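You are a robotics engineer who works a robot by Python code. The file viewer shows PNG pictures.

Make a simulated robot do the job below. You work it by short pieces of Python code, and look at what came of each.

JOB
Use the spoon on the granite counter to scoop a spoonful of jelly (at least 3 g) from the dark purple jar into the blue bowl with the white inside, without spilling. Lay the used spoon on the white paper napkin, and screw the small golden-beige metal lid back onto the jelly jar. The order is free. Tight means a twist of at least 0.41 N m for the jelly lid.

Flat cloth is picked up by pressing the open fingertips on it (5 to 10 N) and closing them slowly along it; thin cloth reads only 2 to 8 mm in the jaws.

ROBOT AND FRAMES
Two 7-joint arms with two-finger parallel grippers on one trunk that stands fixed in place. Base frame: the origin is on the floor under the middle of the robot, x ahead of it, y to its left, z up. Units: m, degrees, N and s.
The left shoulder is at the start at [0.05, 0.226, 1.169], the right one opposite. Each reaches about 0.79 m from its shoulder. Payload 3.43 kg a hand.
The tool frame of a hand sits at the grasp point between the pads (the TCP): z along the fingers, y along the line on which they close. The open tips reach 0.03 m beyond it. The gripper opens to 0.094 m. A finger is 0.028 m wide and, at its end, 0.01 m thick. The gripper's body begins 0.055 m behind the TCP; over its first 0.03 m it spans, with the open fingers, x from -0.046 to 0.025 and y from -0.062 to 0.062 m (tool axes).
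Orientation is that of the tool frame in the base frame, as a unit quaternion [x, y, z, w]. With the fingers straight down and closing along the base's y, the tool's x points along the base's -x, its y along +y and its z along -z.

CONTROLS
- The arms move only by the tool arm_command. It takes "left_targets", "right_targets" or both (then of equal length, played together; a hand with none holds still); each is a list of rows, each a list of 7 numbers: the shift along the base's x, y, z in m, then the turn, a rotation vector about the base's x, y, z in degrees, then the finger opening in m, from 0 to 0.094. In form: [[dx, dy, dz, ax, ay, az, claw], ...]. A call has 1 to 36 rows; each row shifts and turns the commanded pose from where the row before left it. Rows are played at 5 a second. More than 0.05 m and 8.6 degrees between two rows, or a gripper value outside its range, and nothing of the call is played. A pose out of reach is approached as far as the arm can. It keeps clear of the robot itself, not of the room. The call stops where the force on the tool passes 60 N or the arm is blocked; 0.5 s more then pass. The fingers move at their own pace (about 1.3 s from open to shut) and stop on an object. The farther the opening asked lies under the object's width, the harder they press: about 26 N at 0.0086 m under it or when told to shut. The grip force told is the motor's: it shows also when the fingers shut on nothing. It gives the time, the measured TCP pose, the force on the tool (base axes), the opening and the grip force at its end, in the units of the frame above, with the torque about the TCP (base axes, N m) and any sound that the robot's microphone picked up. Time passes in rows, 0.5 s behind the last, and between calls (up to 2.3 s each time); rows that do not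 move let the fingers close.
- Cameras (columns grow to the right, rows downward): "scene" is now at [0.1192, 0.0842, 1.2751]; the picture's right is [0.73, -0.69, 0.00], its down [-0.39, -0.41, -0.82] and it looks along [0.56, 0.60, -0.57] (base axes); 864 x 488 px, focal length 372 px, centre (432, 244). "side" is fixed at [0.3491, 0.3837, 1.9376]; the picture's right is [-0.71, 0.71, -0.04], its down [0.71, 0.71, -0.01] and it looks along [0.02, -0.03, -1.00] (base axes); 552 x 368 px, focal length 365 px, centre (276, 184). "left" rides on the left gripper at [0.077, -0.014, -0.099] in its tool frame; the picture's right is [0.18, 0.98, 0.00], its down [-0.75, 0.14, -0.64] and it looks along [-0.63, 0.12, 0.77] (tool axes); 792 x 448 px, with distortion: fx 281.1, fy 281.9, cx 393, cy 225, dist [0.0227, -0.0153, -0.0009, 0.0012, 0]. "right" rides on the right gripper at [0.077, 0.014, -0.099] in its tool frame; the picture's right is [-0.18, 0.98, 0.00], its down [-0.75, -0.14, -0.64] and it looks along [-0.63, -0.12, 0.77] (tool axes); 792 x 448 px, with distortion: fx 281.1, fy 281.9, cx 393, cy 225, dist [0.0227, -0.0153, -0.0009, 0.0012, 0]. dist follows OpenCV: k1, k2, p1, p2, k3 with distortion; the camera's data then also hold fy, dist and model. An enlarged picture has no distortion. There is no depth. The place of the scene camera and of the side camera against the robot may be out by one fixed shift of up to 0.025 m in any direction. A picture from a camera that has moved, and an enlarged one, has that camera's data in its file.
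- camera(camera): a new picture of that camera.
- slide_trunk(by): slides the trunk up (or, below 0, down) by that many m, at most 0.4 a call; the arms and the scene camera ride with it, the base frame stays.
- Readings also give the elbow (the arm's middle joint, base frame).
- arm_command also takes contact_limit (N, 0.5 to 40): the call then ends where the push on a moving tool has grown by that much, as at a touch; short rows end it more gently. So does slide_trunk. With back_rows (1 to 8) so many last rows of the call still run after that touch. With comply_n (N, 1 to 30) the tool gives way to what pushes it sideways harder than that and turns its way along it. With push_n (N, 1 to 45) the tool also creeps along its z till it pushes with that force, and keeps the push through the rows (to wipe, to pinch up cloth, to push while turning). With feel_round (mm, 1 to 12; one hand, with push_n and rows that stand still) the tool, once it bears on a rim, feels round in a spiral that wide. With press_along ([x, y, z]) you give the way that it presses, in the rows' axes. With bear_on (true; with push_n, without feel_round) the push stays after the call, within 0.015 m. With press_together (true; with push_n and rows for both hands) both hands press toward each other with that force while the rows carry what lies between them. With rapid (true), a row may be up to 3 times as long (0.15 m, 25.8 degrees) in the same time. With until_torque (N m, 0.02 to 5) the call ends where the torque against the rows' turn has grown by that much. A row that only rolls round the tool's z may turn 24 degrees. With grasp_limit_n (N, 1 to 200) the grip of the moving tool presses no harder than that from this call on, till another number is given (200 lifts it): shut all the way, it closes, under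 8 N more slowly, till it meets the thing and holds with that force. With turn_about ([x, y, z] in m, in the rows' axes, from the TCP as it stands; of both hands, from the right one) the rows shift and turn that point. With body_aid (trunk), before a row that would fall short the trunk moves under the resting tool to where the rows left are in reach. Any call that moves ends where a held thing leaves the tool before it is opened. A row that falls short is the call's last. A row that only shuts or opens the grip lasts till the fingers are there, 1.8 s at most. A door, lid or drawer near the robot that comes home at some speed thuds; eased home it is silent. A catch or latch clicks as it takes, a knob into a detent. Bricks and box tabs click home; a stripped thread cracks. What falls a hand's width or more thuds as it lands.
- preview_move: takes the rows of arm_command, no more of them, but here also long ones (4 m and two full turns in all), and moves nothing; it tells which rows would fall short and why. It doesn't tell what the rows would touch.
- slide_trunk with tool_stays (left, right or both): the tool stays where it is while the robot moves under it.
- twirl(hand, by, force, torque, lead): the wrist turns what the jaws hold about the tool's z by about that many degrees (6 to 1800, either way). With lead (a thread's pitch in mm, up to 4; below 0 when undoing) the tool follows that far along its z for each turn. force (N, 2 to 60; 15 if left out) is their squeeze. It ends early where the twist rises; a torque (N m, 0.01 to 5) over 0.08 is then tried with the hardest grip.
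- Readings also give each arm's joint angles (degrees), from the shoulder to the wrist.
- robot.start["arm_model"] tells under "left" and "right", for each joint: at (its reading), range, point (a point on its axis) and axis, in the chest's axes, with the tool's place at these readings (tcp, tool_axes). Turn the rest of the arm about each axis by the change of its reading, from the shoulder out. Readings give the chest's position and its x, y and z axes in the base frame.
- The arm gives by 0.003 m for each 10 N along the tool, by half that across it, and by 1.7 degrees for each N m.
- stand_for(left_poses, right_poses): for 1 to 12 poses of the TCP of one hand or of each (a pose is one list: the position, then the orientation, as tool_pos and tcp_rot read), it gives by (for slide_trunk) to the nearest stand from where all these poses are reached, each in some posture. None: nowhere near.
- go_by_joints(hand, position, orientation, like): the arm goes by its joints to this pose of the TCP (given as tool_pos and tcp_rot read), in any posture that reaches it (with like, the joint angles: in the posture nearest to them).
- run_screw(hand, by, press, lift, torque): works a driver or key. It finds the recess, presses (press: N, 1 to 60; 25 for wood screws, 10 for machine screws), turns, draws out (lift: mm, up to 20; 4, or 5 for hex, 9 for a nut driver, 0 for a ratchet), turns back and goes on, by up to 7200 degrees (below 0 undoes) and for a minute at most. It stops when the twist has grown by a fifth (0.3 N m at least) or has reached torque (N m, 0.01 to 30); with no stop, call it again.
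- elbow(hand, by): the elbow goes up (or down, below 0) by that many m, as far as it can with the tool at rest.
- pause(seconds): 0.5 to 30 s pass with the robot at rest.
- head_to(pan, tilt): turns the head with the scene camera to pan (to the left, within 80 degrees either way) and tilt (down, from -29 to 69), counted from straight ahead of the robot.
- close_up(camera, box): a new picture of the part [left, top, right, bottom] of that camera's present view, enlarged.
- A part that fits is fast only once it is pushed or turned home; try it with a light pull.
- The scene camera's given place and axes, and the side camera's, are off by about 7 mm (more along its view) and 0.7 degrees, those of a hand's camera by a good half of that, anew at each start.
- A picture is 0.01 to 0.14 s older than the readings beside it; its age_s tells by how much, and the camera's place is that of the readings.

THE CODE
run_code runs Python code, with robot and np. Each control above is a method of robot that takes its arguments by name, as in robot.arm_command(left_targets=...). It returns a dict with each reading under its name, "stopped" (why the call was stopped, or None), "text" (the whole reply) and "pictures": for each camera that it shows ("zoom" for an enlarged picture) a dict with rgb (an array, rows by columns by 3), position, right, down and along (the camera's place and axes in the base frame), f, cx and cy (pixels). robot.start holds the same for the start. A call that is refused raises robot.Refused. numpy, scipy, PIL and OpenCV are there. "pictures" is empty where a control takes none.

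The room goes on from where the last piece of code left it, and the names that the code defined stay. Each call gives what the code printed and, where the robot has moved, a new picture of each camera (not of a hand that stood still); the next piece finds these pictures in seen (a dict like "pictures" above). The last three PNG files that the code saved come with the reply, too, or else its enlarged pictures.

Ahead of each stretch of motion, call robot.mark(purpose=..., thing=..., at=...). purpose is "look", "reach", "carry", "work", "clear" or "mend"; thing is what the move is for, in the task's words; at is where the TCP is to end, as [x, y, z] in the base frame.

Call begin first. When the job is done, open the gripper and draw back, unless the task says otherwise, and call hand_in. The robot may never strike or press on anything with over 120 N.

Request:
begin()

```text
The code runs in /workdir/runs/start0.
time_s: 0.0
left_tool_pos: [0.251, 0.3248, 1.1981]
left_tcp_rot: [0.0, 1.0, 0.0, -0.001]
left_ft_force: [-0.2, -1.7, -1.1]
left_ft_torque: [-0.02, 0.0, 0.0]
left_finger_gap: 0.0939
left_finger_force: 0.1
left_joint angles: [22.4, 124.5, 9.9, 124.9, -43.6, 96.7, -146.2]
left_elbow: [-0.0002, 0.4714, 1.3387]
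right_tool_pos: [0.2837, 0.0148, 1.2677]
right_tcp_rot: [0.001, 1.0, 0.001, 0.0]
right_ft_force: [-0.3, 0.5, -0.3]
right_ft_torque: [-0.01, -0.04, 0.02]
right_finger_gap: 0.0939
right_finger_force: 0.1
right_joint angles: [124.4, 9.7, -70.4, 92.8, -52.3, 109.8, -84.0]
right_elbow: [0.2962, -0.2586, 1.3446]
trunk travel left (down, up): [-0.197, 0.07]
chest position: [0.0006, -0.0004, 1.1702]
chest axes: [[1.0, 0.0, 0.0], [0.0, 1.0, 0.0], [0.0, 0.0, 1.0]]
head pan, tilt: [46.8, 34.6]
at 0 s; pictures: scene, right, left, side
```

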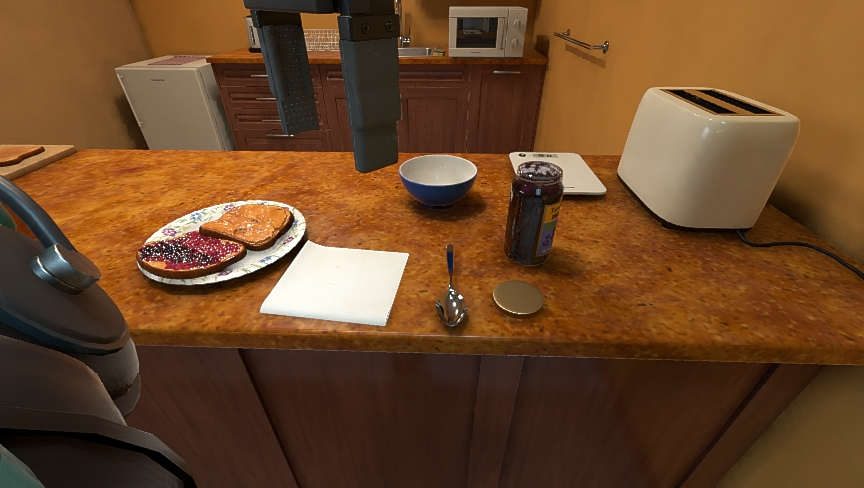

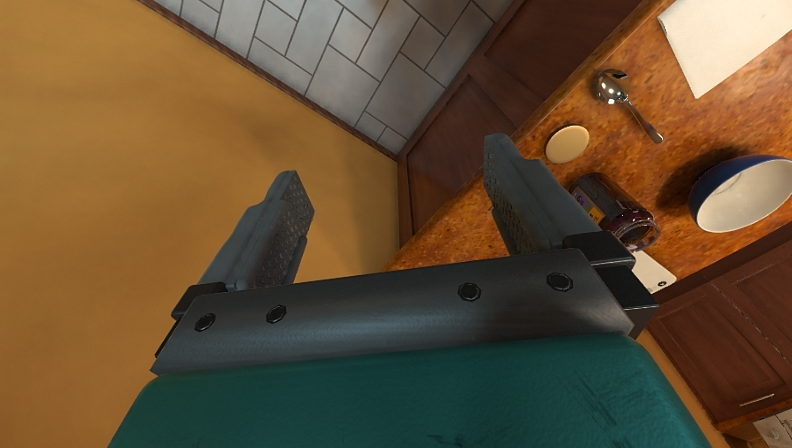

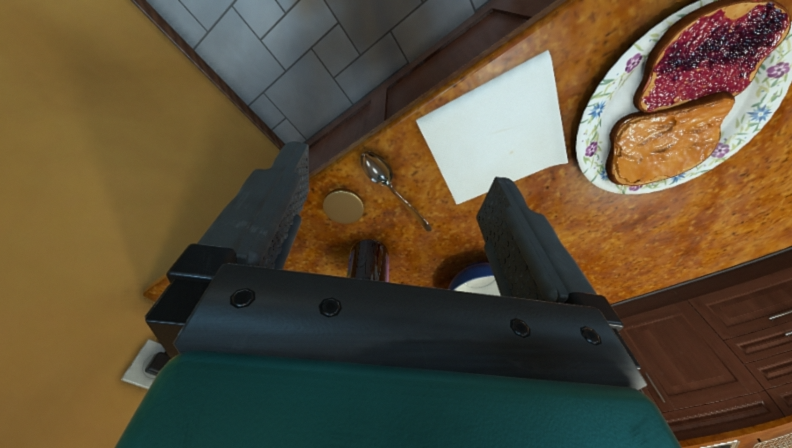

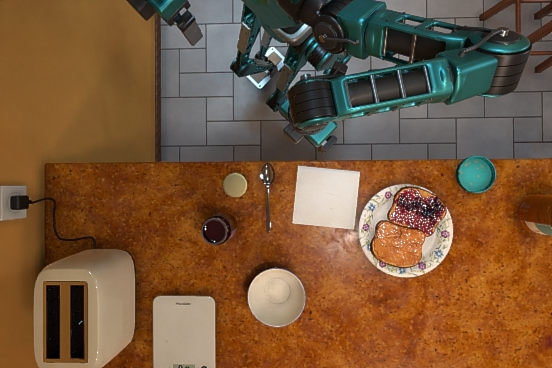

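```python
import json
print(robot.start.keys())
for k,v in robot.start['pictures'].items():
    print(k,{a:(b if a!='rgb' else b.shape) for a,b in v.items()})
print(robot.start['arm_model'])
print(robot.start['text'])
r1=robot.close_up(camera='scene',box=[400,140,600,340])
r2=robot.close_up(camera='side',box=[190,150,310,250])
r3=robot.close_up(camera='right',box=[520,50,720,260])
for r in (r1,r2,r3):
    print({a:(b if a!='rgb' else b.shape) for a,b in r['pictures']['zoom'].items()})
```

```text
dict_keys(['stopped', 'text', 'time_s', 'left_tool_pos', 'left_tcp_rot', 'left_ft_force', 'left_ft_torque', 'left_finger_gap', 'left_finger_force', 'left_joint angles', 'left_elbow', 'right_tool_pos', 'right_tcp_rot', 'right_ft_force', 'right_ft_torque', 'right_finger_gap', 'right_finger_force', 'right_joint angles', 'right_elbow', 'trunk travel left (down, up)', 'chest position', 'chest axes', 'head pan, tilt', 'pictures', 'arm_model'])
scene {'position': array([0.1192, 0.0842, 1.2751]), 'right': array([ 0.7284, -0.6852,  0.    ]), 'down': array([-0.3888, -0.4133, -0.8235]), 'along': array([ 0.5642,  0.5998, -0.5674]), 'f': 371.9, 'cx': 432.0, 'cy': 244.0, 'age_s': 0.103, 'rgb': (488, 864, 3)}
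right {'position': array([0.2062, 0.0307, 1.3669]), 'right': array([0.185 , 0.9827, 0.0011]), 'down': array([ 0.753 , -0.1425,  0.6425]), 'along': array([ 0.6315, -0.1181, -0.7664]), 'f': 281.1, 'cx': 393.0, 'cy': 225.0, 'fy': 281.9, 'dist': array([ 0.0227, -0.0153, -0.0009,  0.0012,  0.    ]), 'model': 'radial', 'age_s': 0.104, 'rgb': (448, 792, 3)}
left {'position': array([0.1742, 0.3094, 1.2972]), 'right': array([-1.842e-01,  9.829e-01, -8.000e-04]), 'down': array([0.7528, 0.1416, 0.6429]), 'along': array([ 0.632 ,  0.1178, -0.7659]), 'f': 281.1, 'cx': 393.0, 'cy': 225.0, 'fy': 281.9, 'dist': array([ 0.0227, -0.0153, -0.0009,  0.0012,  0.    ]), 'model': 'radial', 'age_s': 0.082, 'rgb': (448, 792, 3)}
side {'position': array([0.3491, 0.3837, 1.9376]), 'right': array([-0.7066,  0.7066, -0.0374]), 'down': array([ 0.7074,  0.7068, -0.0105]), 'along': array([ 0.019 , -0.0339, -0.9992]), 'f': 365.0, 'cx': 276.0, 'cy': 184.0, 'age_s': 0.111, 'rgb': (368, 552, 3)}
{'left': {'at': [22.44, 124.49, 9.94, 124.88, -43.57, 96.7, -146.24], 'range': [[-66.0, 170.0], [-23.0, 147.0], [-147.0, 147.0], [2.0, 144.0], [-164.0, 164.0], [-115.0, 115.0], [-172.0, 172.0]], 'point': [[0.05, 0.1612, 0.0], [0.05, 0.2256, 0.0], [0.0303, 0.3007, 0.0477], [0.0014, 0.4741, 0.1692], [0.0854, 0.4346, 0.1946], [0.2505, 0.3243, 0.218], [0.2505, 0.3243, 0.163]], 'axis': [[0.0, -1.0, 0.0], [0.9243, 0.0, 0.3818], [0.2162, -0.8242, -0.5234], [0.4695, 0.5578, -0.6844], [-0.8259, 0.5515, -0.1171], [0.5553, 0.8316, 0.0002], [-0.0004, 0.0001, 1.0]], 'slides': [False, False, False, False, False, False, False], 'tcp': [0.2506, 0.3243, 0.028], 'tool_axes': [[-1.0, -0.0004, -0.0004], [-0.0004, 1.0, -0.0001], [0.0004, -0.0001, -1.0]]}, 'right': {'at': [124.45, 9.72, -70.4, 92.78, -52.35, 109.76, -83.95], 'range': [[-66.0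, 170.0], [-23.0, 147.0], [-147.0, 147.0], [2.0, 144.0], [-164.0, 164.0], [-115.0, 115.0], [-172.0, 172.0]], 'point': [[0.05, -0.1612, 0.0], [0.05, -0.2256, 0.0], [0.1241, -0.241, 0.0508], [0.2958, -0.2583, 0.1767], [0.3027, -0.1728, 0.2201], [0.2831, 0.0143, 0.2879], [0.2831, 0.0143, 0.2329]], 'axis': [[0.0, -1.0, 0.0], [0.5657, 0.0, -0.8246], [0.8128, -0.1688, 0.5576], [-0.5796, -0.3307, 0.7448], [-0.0981, 0.9356, 0.3391], [-0.9946, -0.1042, 0.0], [-0.0001, 0.0012, -1.0]], 'slides': [False, False, False, False, False, False, False], 'tcp': [0.2831, 0.0145, 0.0979], 'tool_axes': [[-1.0, 0.0011, 0.0001], [0.0011, 1.0, 0.0012], [-0.0001, 0.0012, -1.0]]}}
time_s: 0.0
left_tool_pos: [0.251, 0.3248, 1.1981]
left_tcp_rot: [0.0, 1.0, 0.0, -0.001]
left_ft_force: [-0.2, -1.7, -1.1]
left_ft_torque: [-0.02, 0.0, 0.0]
left_finger_gap: 0.0939
left_finger_force: 0.1
left_joint angles: [22.4, 124.5, 9.9, 124.9, -43.6, 96.7, -146.2]
left_elbow: [-0.0002, 0.4714, 1.3387]
right_tool_pos: [0.2837, 0.0148, 1.2677]
right_tcp_rot: [0.001, 1.0, 0.001, 0.0]
right_ft_force: [-0.3, 0.5, -0.3]
right_ft_torque: [-0.01, -0.04, 0.02]
right_finger_gap: 0.0939
right_finger_force: 0.1
right_joint angles: [124.4, 9.7, -70.4, 92.8, -52.3, 109.8, -84.0]
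right_elbow: [0.2962, -0.2586, 1.3446]
trunk travel left (down, up): [-0.197, 0.07]
chest position: [0.0006, -0.0004, 1.1702]
chest axes: [[1.0, 0.0, 0.0], [0.0, 1.0, 0.0], [0.0, 0.0, 1.0]]
head pan, tilt: [46.8, 34.6]
{'position': array([0.1192, 0.0842, 1.2751]), 'right': array([ 0.7284, -0.6852,  0.    ]), 'down': array([-0.3888, -0.4133, -0.8235]), 'along': array([ 0.5642,  0.5998, -0.5674]), 'f': 907.4, 'cx': 266.1, 'cy': 253.8, 'age_s': 0.103, 'rgb': (488, 864, 3)}
{'position': array([0.3491, 0.3837, 1.9376]), 'right': array([-0.7066,  0.7066, -0.0374]), 'down': array([ 0.7074,  0.7068, -0.0105]), 'along': array([ 0.019 , -0.0339, -0.9992]), 'f': 1343.1, 'cx': 371.7, 'cy': 125.1, 'age_s': 0.111, 'rgb': (368, 552, 3)}
{'position': array([0.2062, 0.0307, 1.3669]), 'right': array([0.185 , 0.9827, 0.0011]), 'down': array([ 0.753 , -0.1425,  0.6425]), 'along': array([ 0.6315, -0.1181, -0.7664]), 'f': 599.4, 'cx': -87.0, 'cy': 372.2, 'age_s': 0.104, 'rgb': (447, 792, 3)}
at 0 s; pictures: 002_zoom.png, 003_zoom.png, 004_zoom.png
```

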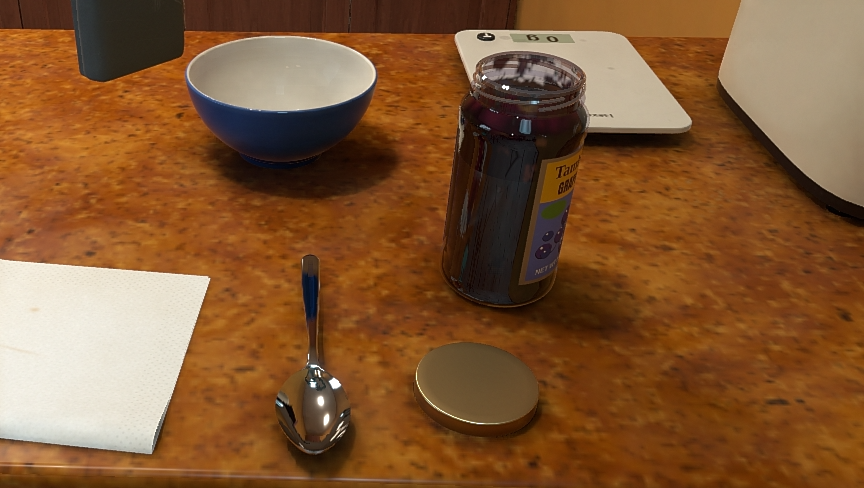

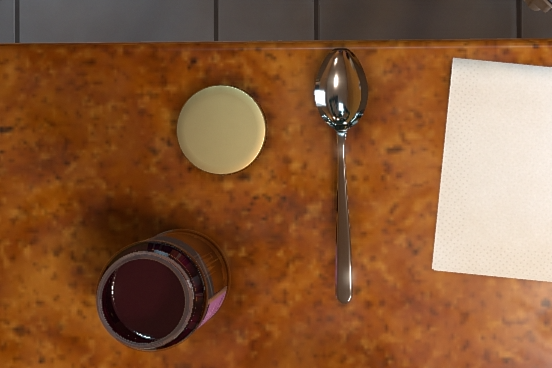

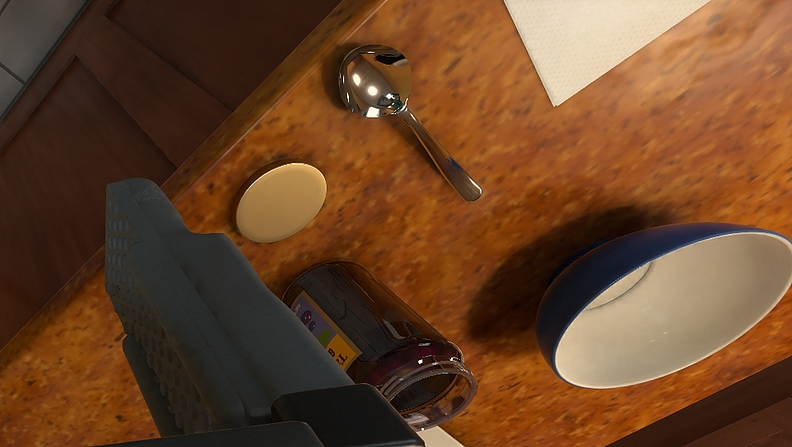

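```python
import cv2
from PIL import Image
from scipy.spatial.transform import Rotation as Rot
from scipy.optimize import least_squares
P0=robot.start['pictures']
Z={'scene':r1['pictures']['zoom'],'side':r2['pictures']['zoom'],'right':r3['pictures']['zoom']}
def ray(p,u,v):
    if 'dist' in p and p['dist'] is not None:
        K=np.array([[p['f'],0,p['cx']],[0,p.get('fy',p['f']),p['cy']],[0,0,1.]])
        x,y=cv2.undistortPoints(np.array([[[u,v]]],float),K,np.array(p['dist']))[0,0]
    else:
        x=(u-p['cx'])/p['f'];y=(v-p['cy'])/p['f']
    d=p['along']+x*p['right']+y*p['down']
    return np.array(p['position']),d/np.linalg.norm(d)
def proj(p,X):
    X=np.atleast_2d(X)-p['position']
    c=np.stack([X@p['right'],X@p['down'],X@p['along']],1)
    if 'dist' in p and p['dist'] is not None:
        K=np.array([[p['f'],0,p['cx']],[0,p.get('fy',p['f']),p['cy']],[0,0,1.]])
        return cv2.projectPoints(c,np.zeros(3),np.zeros(3),K,np.array(p['dist']))[0][:,0]
    return np.stack([p['cx']+p['f']*c[:,0]/c[:,2],p['cy']+p['f']*c[:,1]/c[:,2]],1)
def onz(p,u,v,z):
    o,d=ray(p,u,v);return o+d*(z-o[2])/d[2]
def tri(obs):
    A=np.zeros((3,3));b=np.zeros(3);R=[]
    for p,u,v in obs:
        o,d=ray(p,u,v);M=np.eye(3)-np.outer(d,d);A+=M;b+=M@o;R.append((o,M))
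    X=np.linalg.solve(A,b)
    return X,[round(float(np.linalg.norm(M@(X-o))),4) for o,M in R]
np.set_printoptions(precision=4,suppress=True)
Z['left']=robot.close_up(camera='left',box=[310,130,510,290])['pictures']['zoom']
Z['jar']=robot.close_up(camera='scene',box=[480,150,600,275])['pictures']['zoom']
Z['sp']=robot.close_up(camera='scene',box=[410,235,560,335])['pictures']['zoom']
print(tri([(Z['scene'],209,277),(Z['side'],432.5,270),(Z['right'],555,106),(P0['left'],456,204)]))
print(tri([(Z['scene'],153,452),(Z['side'],453,58),(P0['right'],657,16),(P0['left'],416,120)]))
print(tri([(Z['scene'],310,255),(Z['side'],344.5,303),(Z['right'],477,198),(P0['left'],430,230)]))
```

```text
(array([0.4163, 0.4567, 0.9258]), [0.0035, 0.0038, 0.0052, 0.0022])
(array([0.295 , 0.3574, 0.9296]), [0.0035, 0.0054, 0.0062, 0.0057])
(array([0.4798, 0.4288, 0.9266]), [0.0046, 0.0024, 0.0045, 0.0031])
at 0 s; pictures: 005_zoom.png, 006_zoom.png, 007_zoom.png
```

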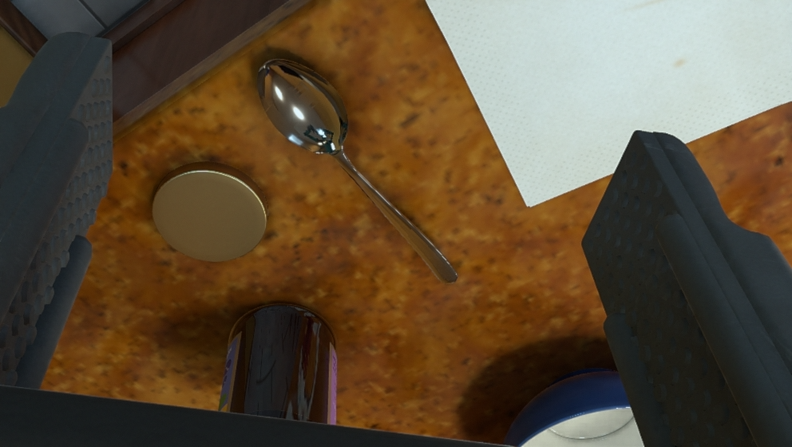

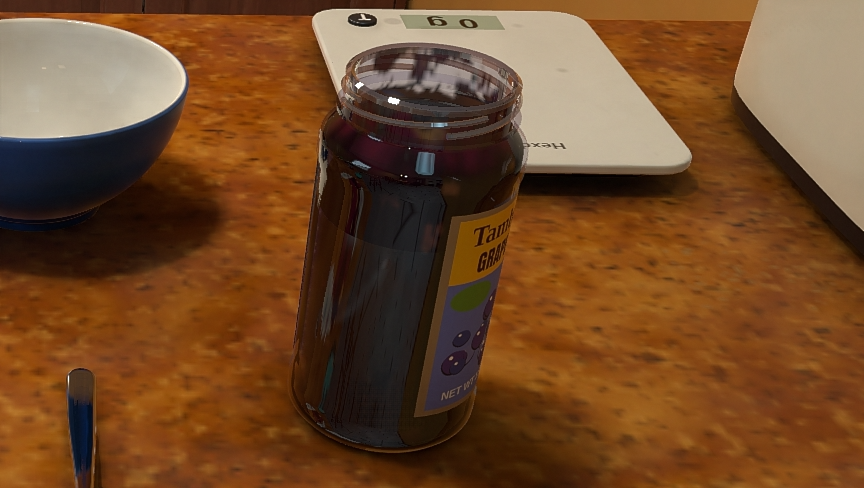

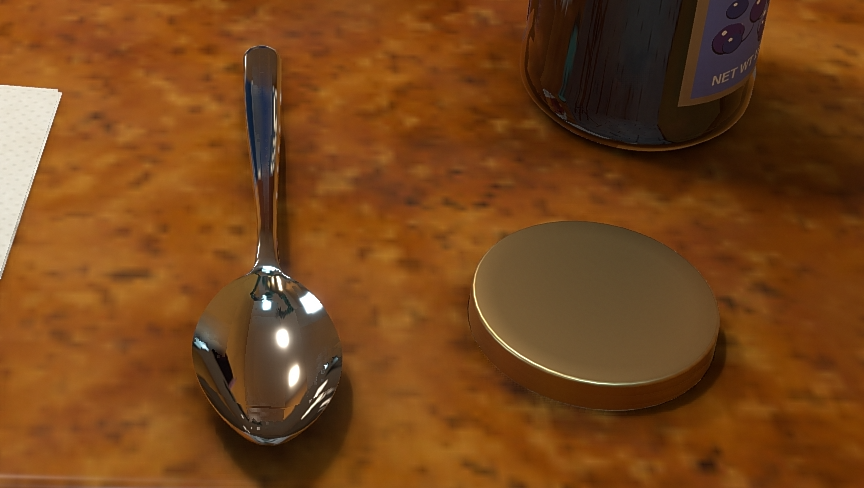

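```python
def cu(cam,box): return robot.close_up(camera=cam,box=box)['pictures']['zoom']
T={'scene':[cu('scene',b) for b in ([120,150,480,353],[380,150,740,353])],
   'side':[cu('side',b) for b in ([130,150,310,270],[280,150,460,270],[130,245,310,365],[280,245,460,365])],
   'left':[cu('left',b) for b in ([280,40,700,278],[400,80,792,302])],
   'right':[cu('right',b) for b in ([480,0,792,176],[480,110,792,286])]}
U=np.array([1,1,0])/2**.5;V=np.array([-1,1,0])/2**.5;W=np.array([0,0,1.])
def uv(X): X=np.array(X);return np.stack([X@U,X@V,X[...,2]],-1)
def xyz(u,v,z): return u*U+v*V+z*W
res=0.0008
us=np.arange(0.42,1.0,res);vs=np.arange(0.5,-0.35,-res)
def ortho(ps,z,us=us,vs=vs):
    G=us[::-1,None,None]*U+vs[None,:,None]*V+z*W
    out=np.zeros(G.shape[:2]+(3,),np.uint8);idx=-np.ones(G.shape[:2],int)
    for i,p in enumerate(ps):
        q=proj(p,G.reshape(-1,3)).reshape(G.shape[:2]+(2,)).astype(np.float32)
        h,w=p['rgb'].shape[:2]
        m=(q[...,0]>1)&(q[...,0]<w-2)&(q[...,1]>1)&(q[...,1]<h-2)&((G-p['position'])@p['along']>0)
        im=cv2.remap(p['rgb'],q[...,0]-.5,q[...,1]-.5,cv2.INTER_LINEAR)
        out[m]=im[m];idx[m]=i
    return out,idx,G
O={k:ortho(v,0.922) for k,v in T.items()}
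im=np.vstack([np.hstack([O['scene'][0],O['side'][0]]),np.hstack([O['left'][0],O['right'][0]])])
Image.fromarray(im).save('ortho.png')
```

```text
at 0 s; pictures: none, as the robot has not moved
```

View /workdir/runs/start0/ortho.png

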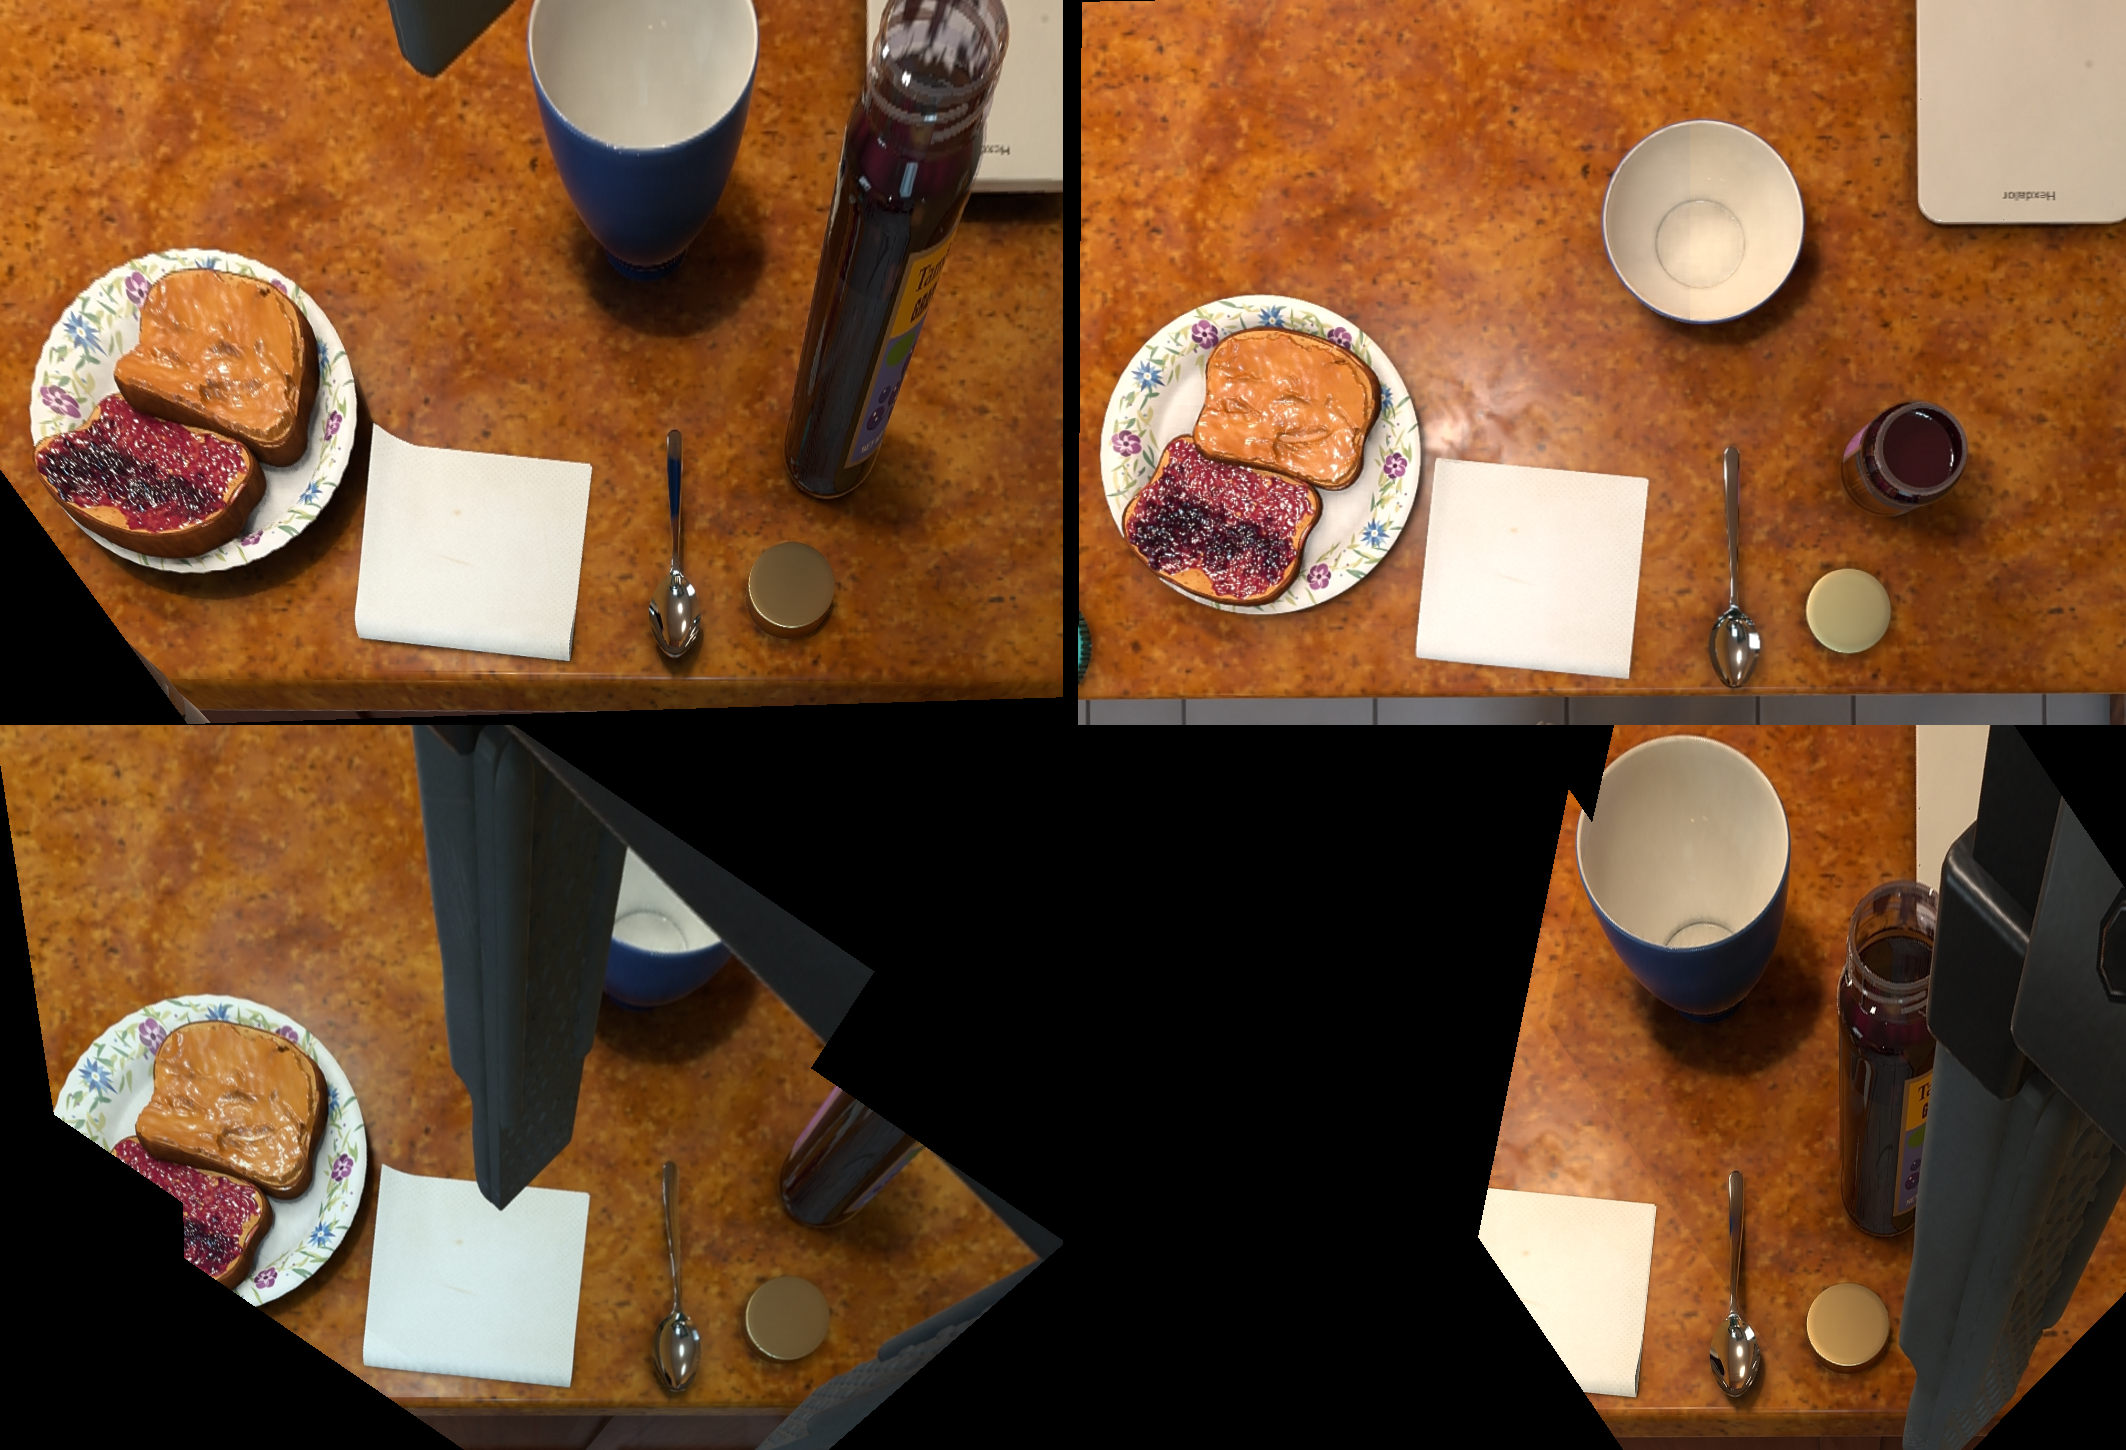

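```python
def hp(im):
    g=np.log(cv2.cvtColor(im,cv2.COLOR_RGB2GRAY).astype(np.float32)+8)
    return cv2.GaussianBlur(g,(0,0),1.3)-cv2.GaussianBlur(g,(0,0),7)
def cmask(im):
    f=cv2.GaussianBlur(im,(0,0),2).astype(float)
    return (f[...,0]>50)&(f[...,0]>1.25*f[...,1])&(f[...,1]>1.35*f[...,2])
def match(Oa,ps,Oref,h=22,s=28,step=20,thr=0.7):
    a=hp(Oa[0]);b=hp(Oref[0]);ma=cmask(Oa[0]);mb=cmask(Oref[0]);out=[]
    H,Wd=a.shape
    for i in range(h+s,H-h-s,step):
        for j in range(h+s,Wd-h-s,step):
            if (i-445)**2+(j-200)**2<215**2: continue
            if ma[i-h-4:i+h+5,j-h-4:j+h+5].mean()<0.995: continue
            c=cv2.matchTemplate(b[i-h-s:i+h+s+1,j-h-s:j+h+s+1],a[i-h:i+h+1,j-h:j+h+1],cv2.TM_CCOEFF_NORMED)
            _,mx,_,(x,y)=cv2.minMaxLoc(c)
            if mx<thr or x in(0,2*s) or y in (0,2*s):continue
            dx=.5*(c[y,x-1]-c[y,x+1])/(c[y,x-1]-2*c[y,x]+c[y,x+1]);dy=.5*(c[y-1,x]-c[y+1,x])/(c[y-1,x]-2*c[y,x]+c[y+1,x])
            Ga=Oa[2][i,j];Gb=Ga-U*res*(y+dy-s)-V*res*(x+dx-s)
            out.append((Ga,Gb,mx))
    return out
M={k:match(O[k],T[k],O['side']) for k in('scene','left','right')}
print({k:len(v) for k,v in M.items()})
cams=['scene','left','right','side']
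def corr_pt(k,G,x,z):
    i=cams.index(k);o=P0[k]['position'];d=Rot.from_rotvec(x[6*i+3:6*i+6]).apply(G-o);o=o+x[6*i:6*i+3]
    return o+d*((z-o[2])/d[:,2])[:,None]
def resid(x):
    z=x[-1];r=[]
    for k in M:
        Ga=np.array([m[0] for m in M[k]]);Gb=np.array([m[1] for m in M[k]])
        e=(corr_pt(k,Ga,x,z)-corr_pt('side',Gb,x,z))[:,:2].ravel()/0.0006
        r.append(np.sign(e)*np.sqrt(np.log1p(e*e)))
    for i,k in enumerate(cams):
        r.append(x[6*i:6*i+3]/(0.003 if k in('left','right') else 0.012));r.append(x[6*i+3:6*i+6]/np.radians(0.3 if k in('left','right') else 0.5))
    return np.concatenate(r)
s=least_squares(resid,np.r_[np.zeros(24),0.922],x_scale=0.001)
X0=s.x
for i,k in enumerate(cams):print(k,s.x[6*i:6*i+3],np.degrees(s.x[6*i+3:6*i+6]))
print(s.x[-1],np.std(s.fun[:-24]),np.sqrt(np.diag(np.linalg.inv(s.jac.T@s.jac))))
Z['tips']=cu('scene',[240,60,440,180])
Z['ltips']=cu('left',[230,110,570,300])
Z['rtips']=cu('right',[230,110,570,300])
```

```text
{'scene': 509, 'left': 286, 'right': 152}
scene [ 0.0024  0.0001 -0.0122] [ 0.381  -0.219   0.3669]
left [-0.002  -0.0018  0.0005] [-0.0939  0.0369 -0.0082]
right [0.0015 0.0016 0.002 ] [ 0.1268  0.1073 -0.092 ]
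side [ 0.0053  0.0026 -0.027 ] [ 0.0727 -0.1949 -0.2911]
0.9190836603303266 0.4001838008957083 [0.0022 0.0023 0.0023 0.0003 0.0003 0.0031 0.0021 0.0026 0.0022 0.0005
 0.0007 0.0031 0.0021 0.0026 0.0021 0.0008 0.0007 0.0031 0.0032 0.0033
 0.0068 0.0011 0.0017 0.0031 0.0054]
at 0 s; pictures: 018_zoom.png, 019_zoom.png, 020_zoom.png
```

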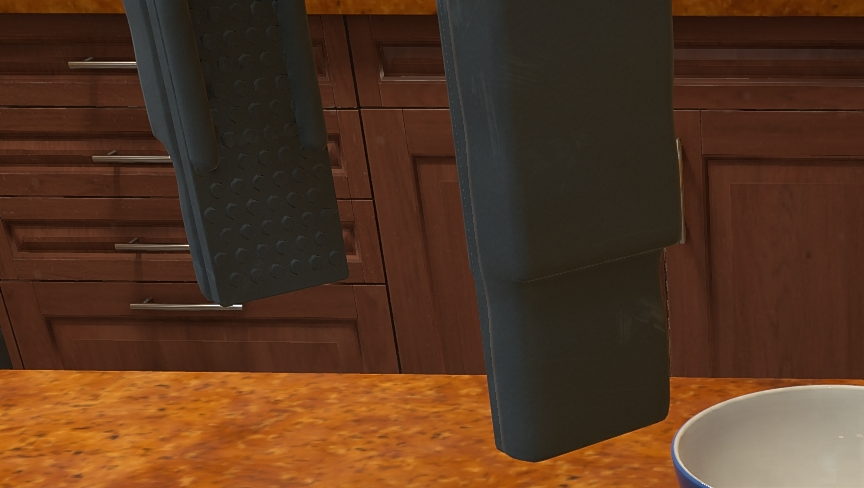

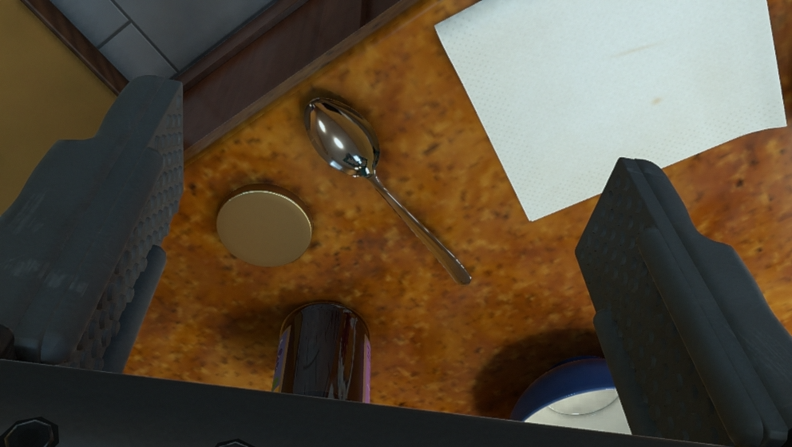

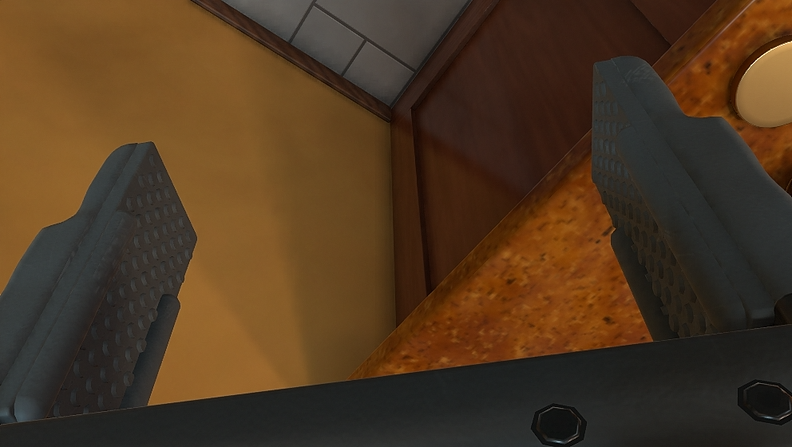

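```python
def fix(p,k,x):
    i=cams.index(k);R=Rot.from_rotvec(x[6*i+3:6*i+6]);q=dict(p)
    q['position']=np.array(p['position'])+x[6*i:6*i+3]
    for a in('right','down','along'):q[a]=R.apply(p[a])
    return q
S=robot.start
def tool(S,h,pt): return np.array(S[h+'_tool_pos'])+Rot.from_quat(S[h+'_tcp_rot']).apply(pt)
fo=[('ltips','left','left',1,1,620,157),('ltips','left','left',-1,1,575,251),('ltips','left','left',1,-1,182,81),('ltips','left','left',-1,-1,184,192),
('rtips','right','right',1,-1,153,142),('rtips','right','right',-1,-1,197,236),('rtips','right','right',1,1,593,63),('rtips','right','right',-1,1,592,178),
('tips','scene','left',1,1,222,306),('tips','scene','left',-1,1,348,278),('tips','scene','left',1,-1,496,447)]
def res2(x):
    w,g,L=x[25:28];r=[resid(x[:25])]
    for z,k,h,sx,sy,u,v in fo:
        r.append((proj(fix(Z[z],k,x),tool(S,h,[sx*w,sy*g,L]))[0]-[u,v])/(2 if k!='scene' else 4))
    r.append([(w-0.0135)/0.001,(g-0.047)/0.0005,(L-0.03)/0.001])
    return np.concatenate(r)
s=least_squares(res2,np.r_[X0,0.0135,0.047,0.03],x_scale=0.001)
X1=s.x
for i,k in enumerate(cams):print(k,s.x[6*i:6*i+3],np.degrees(s.x[6*i+3:6*i+6]))
print(s.x[24:],s.fun[-25:],np.sqrt(np.diag(np.linalg.inv(s.jac.T@s.jac))))
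```

```text
scene [ 0.0031 -0.0022 -0.0134] [ 0.3798 -0.2193  0.3193]
left [-0.0007 -0.0026 -0.0005] [-0.0942  0.0408 -0.0533]
right [ 0.0028 -0.001   0.0013] [ 0.1381  0.105  -0.1376]
side [ 0.0078  0.0022 -0.0239] [ 0.0713 -0.1947 -0.3375]
[0.9156 0.0136 0.0477 0.0298] [-0.0351 -0.0285 -0.2163  0.1933  0.3595  0.3828 -0.2465 -0.2212  0.0845
 -0.4027  0.2556  0.8782 -0.0664  0.3327 -0.6076 -0.9235 -0.1742 -0.1106
  0.0322 -0.3349 -0.3088  0.216   0.1222  1.3729 -0.1709] [0.0004 0.0004 0.001  0.0003 0.0003 0.0014 0.0003 0.0003 0.001  0.0005
 0.0006 0.0014 0.0004 0.0003 0.001  0.0007 0.0006 0.0012 0.0016 0.001
 0.0015 0.0011 0.0016 0.0013 0.0011 0.0002 0.0002 0.0009]
at 0 s; pictures: none, as the robot has not moved
```

```python
ZC=0.9155
# corrections in each camera's own frame
CF={}
for i,k in enumerate(cams):
    p=P0[k];B=np.stack([p['right'],p['down'],p['along']],1)
    CF[k]=(B.T@X1[6*i:6*i+3],B.T@X1[6*i+3:6*i+6])
def F(p,k):
    B=np.stack([p['right'],p['down'],p['along']],1);R=Rot.from_rotvec(B@CF[k][1]);q=dict(p)
    q['position']=np.array(p['position'])+B@CF[k][0]
    for a in('right','down','along'):q[a]=R.apply(p[a])
    return q
def CU(k,box): return F(cu(k,box),k)
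A={}
A['jside']=CU('side',[195,208,241,250])
A['jscene']=CU('scene',[495,152,580,215])
A['jright']=CU('right',[590,190,680,260])
```

```text
at 0 s; pictures: 021_zoom.png, 022_zoom.png, 023_zoom.png
```

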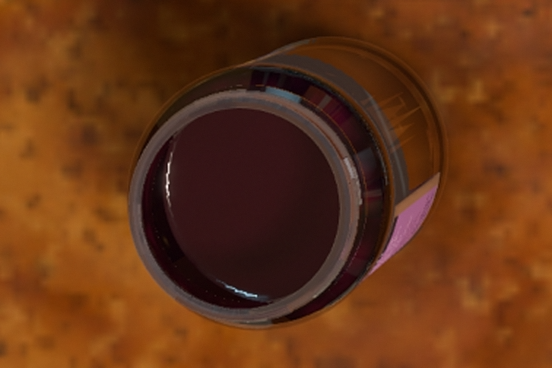

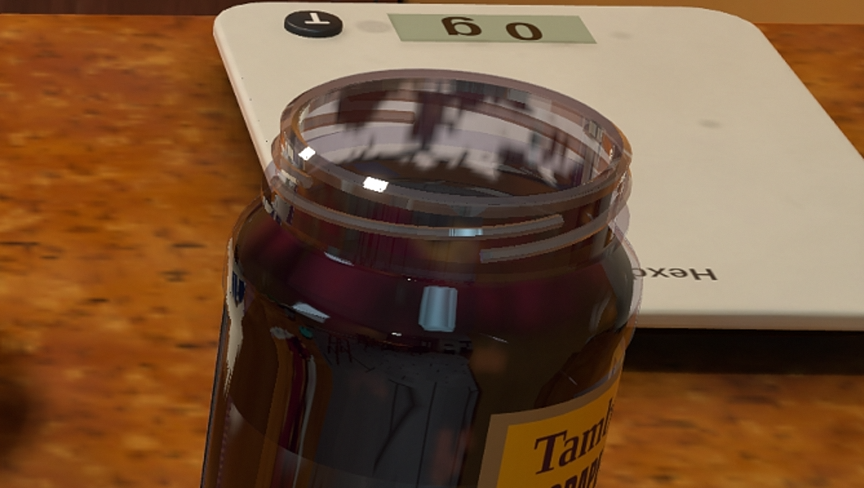

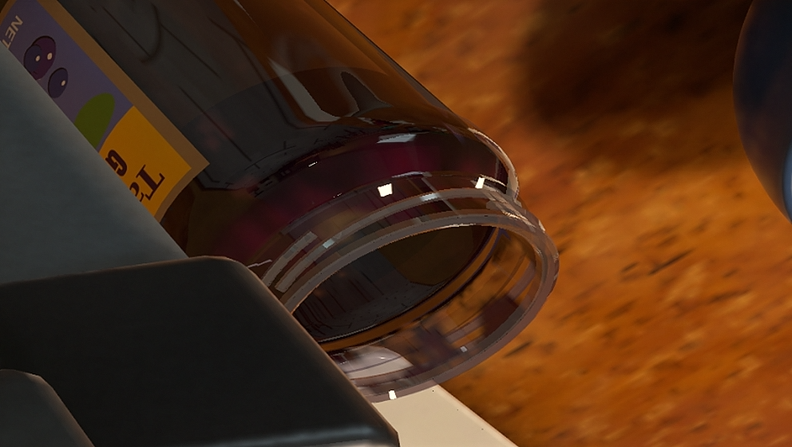

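```python
A['sside']=CU('side',[215,158,300,238])
A['sleft']=CU('left',[315,145,445,235])
A['sright']=CU('right',[540,62,680,168])
```

```text
at 0 s; pictures: 024_zoom.png, 025_zoom.png, 026_zoom.png
```

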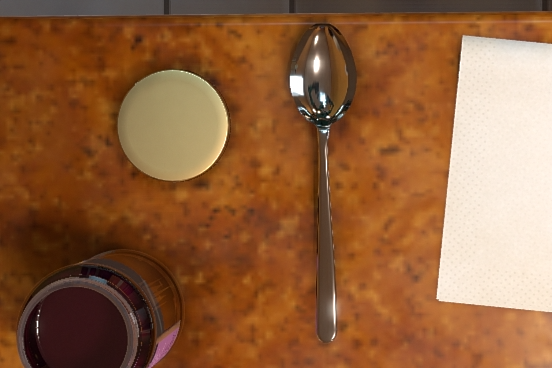

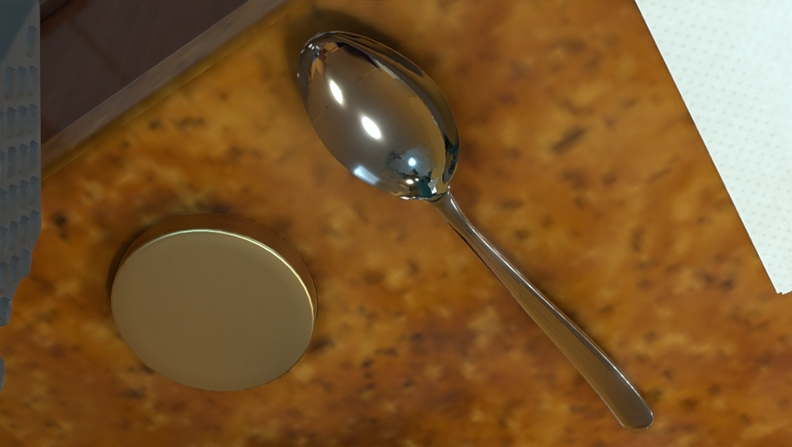

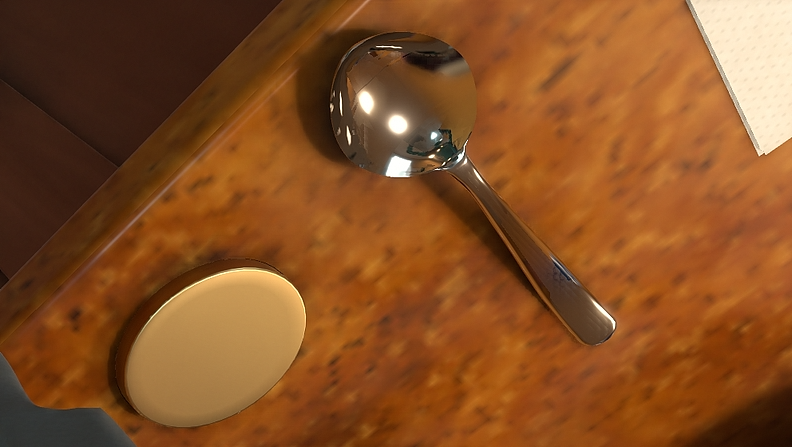

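```python
A['sscene']=F(Z['sp'],'scene');A['scene']=F(Z['scene'],'scene');A['jar']=F(Z['jar'],'scene');A['right']=F(Z['right'],'right')
def fitc(obs,x0,zfix=None):
    def r(x):
        z=x[2] if zfix is None else zfix
        return [np.linalg.norm(onz(p,u,v,z)[:2]-x[:2])-x[3] for p,pts in obs for u,v in pts]
    s=least_squares(r,x0,x_scale=0.001)
    if zfix is not None:s.x[2]=zfix
    return s.x,np.std(s.fun)
rim=fitc([(A['jside'],[(129,205),(238,92),(351,205),(240,322),(160,125),(320,282)]),
 (A['jscene'],[(420,69),(280,122),(627,155),(500,206),(560,93),(340,80)]),
 (A['jright'],[(559,262),(470,214),(420,391),(520,332),(340,258)])],[0.56,0.32,1.05,0.03])
print('rim',rim,uv(rim[0][:3]))
print('inner',fitc([(A['jside'],[(141,205),(240,108),(340,205),(240,309)])],rim[0],rim[0][2]))
print('inner',fitc([(A['jright'],[(470,224),(543,265),(350,264)])],rim[0],rim[0][2]))
lid=fitc([(A['sside'],[(118,125),(173,70),(228,125),(173,181)]),
 (A['sleft'],[(111,300),(200,229),(315,315),(225,391)]),
 (A['sright'],[(125,385),(240,267),(306,320),(185,427)]),
 (A['sscene'],[(473,285),(570,221),(719,320),(620,385)])],[0.45,0.27,0.93,0.03])
print('lid',lid,uv(lid[0][:3]))
print('lid bottom',fitc([(A['sleft'],[(200,213)]),(A['sright'],[(235,258),(114,370)]),(A['sscene'],[(615,411),(500,370),(700,378)])],lid[0],ZC))
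for n,o in dict(end=[(327,342),(644,428),(604,342),(262,45)],neck=[(323,128),(443,200),(460,165),(266,266)],tip=[(322,24),(316,34),(352,48),(268,444)]).items():
    X,e=tri([(A[k],)+q for k,q in zip(['sside','sleft','sright','sscene'],o)]);print(n,X,uv(X),e)
A['bside']=CU('side',[240,260,315,332])
for q in [(289,75),(357,75)]:print(uv(onz(A['sside'],*q,0.932)))
for q in [(318,150),(328,150),(317,250),(333,250),(317,320),(337,320)]:print(uv(onz(A['sside'],*q,0.925)))
PS=F(P0['side'],'side')
for q in [(297,166),(360,171),(354,229),(292,223)]:print('nap',uv(onz(PS,*q,ZC+.002)))
print('toaster',[uv(onz(PS,*q,z)) for q,z in [((134,262),0.95),((134,330),0.95),((88,282),1.1),((45,282),1.1)]])
print('wall',uv(onz(PS,45,165,ZC)),uv(onz(PS,157,165,0)),'edge',uv(onz(PS,250,162,ZC)),uv(onz(PS,450,159,ZC)))
```

```text
rim (array([0.5583, 0.3323, 1.0596, 0.0303]), np.float64(0.0004918921586902682)) [ 0.6297 -0.1598  1.0596]
inner (array([0.5588, 0.333 , 1.0596, 0.027 ]), np.float64(1.5321483685491454e-05))
inner (array([0.5571, 0.3326, 1.0596, 0.0262]), np.float64(8.319023698617046e-09))
lid (array([0.4597, 0.2764, 0.9246, 0.0331]), np.float64(0.0003151422620937371)) [ 0.5205 -0.1296  0.9246]
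lid bottom (array([0.4603, 0.2767, 0.9155, 0.0337]), np.float64(0.0003505137916374016))
end [0.4875 0.4313 0.9186] [ 0.6497 -0.0397  0.9186] [0.0005, 0.0004, 0.0009, 0.0005]
neck [0.398  0.3419 0.9325] [ 0.5232 -0.0397  0.9325] [0.0006, 0.0005, 0.0008, 0.0007]
tip [0.3543 0.298  0.9275] [ 0.4612 -0.0398  0.9275] [0.0008, 0.0004, 0.0005, 0.0001]
[ 0.4915 -0.0598  0.932 ]
[ 0.4918 -0.0199  0.932 ]
[ 0.5356 -0.0435  0.925 ]
[ 0.5357 -0.0376  0.925 ]
[ 0.5946 -0.0444  0.925 ]
[ 0.5946 -0.035   0.925 ]
[ 0.6358 -0.0447  0.925 ]
[ 0.6359 -0.0329  0.925 ]
nap [0.4691 0.0394 0.9175]
nap [0.484  0.2096 0.9175]
nap [0.6409 0.1923 0.9175]
nap [0.6244 0.0248 0.9175]
toaster [array([ 0.7246, -0.3989,  0.95  ]), array([ 0.9063, -0.3995,  0.95  ]), array([ 0.7392, -0.44  ,  1.1   ]), array([ 0.7396, -0.5402,  1.1   ])]
wall [ 0.4604 -0.6669  0.9155] [ 0.4059 -0.6865  0.    ] edge [ 0.4569 -0.0894  0.9155] [0.4535 0.4502 0.9155]
at 0 s; pictures: 027_zoom.png
```

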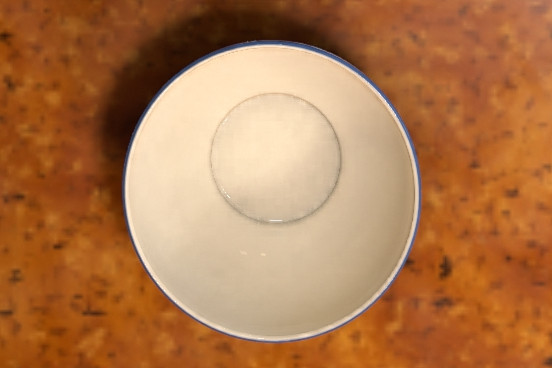

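```python
bowl=fitc([(A['bside'],[(124,190),(272,43),(420,190),(272,342)]),(A['scene'],[(186,75),(280,36),(377,72),(280,111)]),(A['right'],[(554,360),(600,388),(750,231),(640,262),(700,355)])],[0.6,0.55,0.98,0.07])
print(bowl,uv(bowl[0][:3]))
for z in (0.92,0.925,0.93):print(fitc([(A['bside'],[(211,157),(275,93),(341,157),(276,222)])],bowl[0],z))
J=rim[0][:3].copy()
def circ(c,r,z,n=90):
    t=np.linspace(0,2*np.pi,n);return np.stack([c[0]+r*np.cos(t),c[1]+r*np.sin(t),np.full(n,z)],1)
def gam(im,g=0.55):return (255*(im/255.)**g).astype(np.uint8)
def draw(p,curves,g=0.55):
    im=gam(p['rgb'],g).copy()
    for c,col in curves:
        for q in proj(p,c): 
            if abs(q).max()<5000: cv2.circle(im,(int(q[0]),int(q[1])),1,col,-1)
    return im
cs=[(circ(J,0.0303,J[2],40),(0,255,0)),(circ(J,0.035,ZC+.005,40),(0,255,0)),(circ(J,0.033,1.03,40),(255,255,0)),(circ(J,0.033,1.0,40),(0,255,255))]
Image.fromarray(np.vstack([draw(A['jar'],cs),draw(A['jscene'],[])])).save('a.png')
Image.fromarray(np.vstack([draw(A['jright'],cs),draw(A['jright'],[])])).save('b.png')
Image.fromarray(np.vstack([draw(A['jside'],cs),draw(A['jside'],[])])).save('c.png')
```

```text
(array([0.5812, 0.5588, 0.9837, 0.0735]), np.float64(0.002097676310586982)) [ 0.8061 -0.0158  0.9837]
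(array([0.5827, 0.5603, 0.92  , 0.0344]), np.float64(0.00017997868848044102))
(array([0.5816, 0.5595, 0.925 , 0.0342]), np.float64(0.0001790731017329029))
(array([0.5804, 0.5586, 0.93  , 0.0341]), np.float64(0.000178167514974641))
at 0 s; pictures: a.png, b.png, c.png
```

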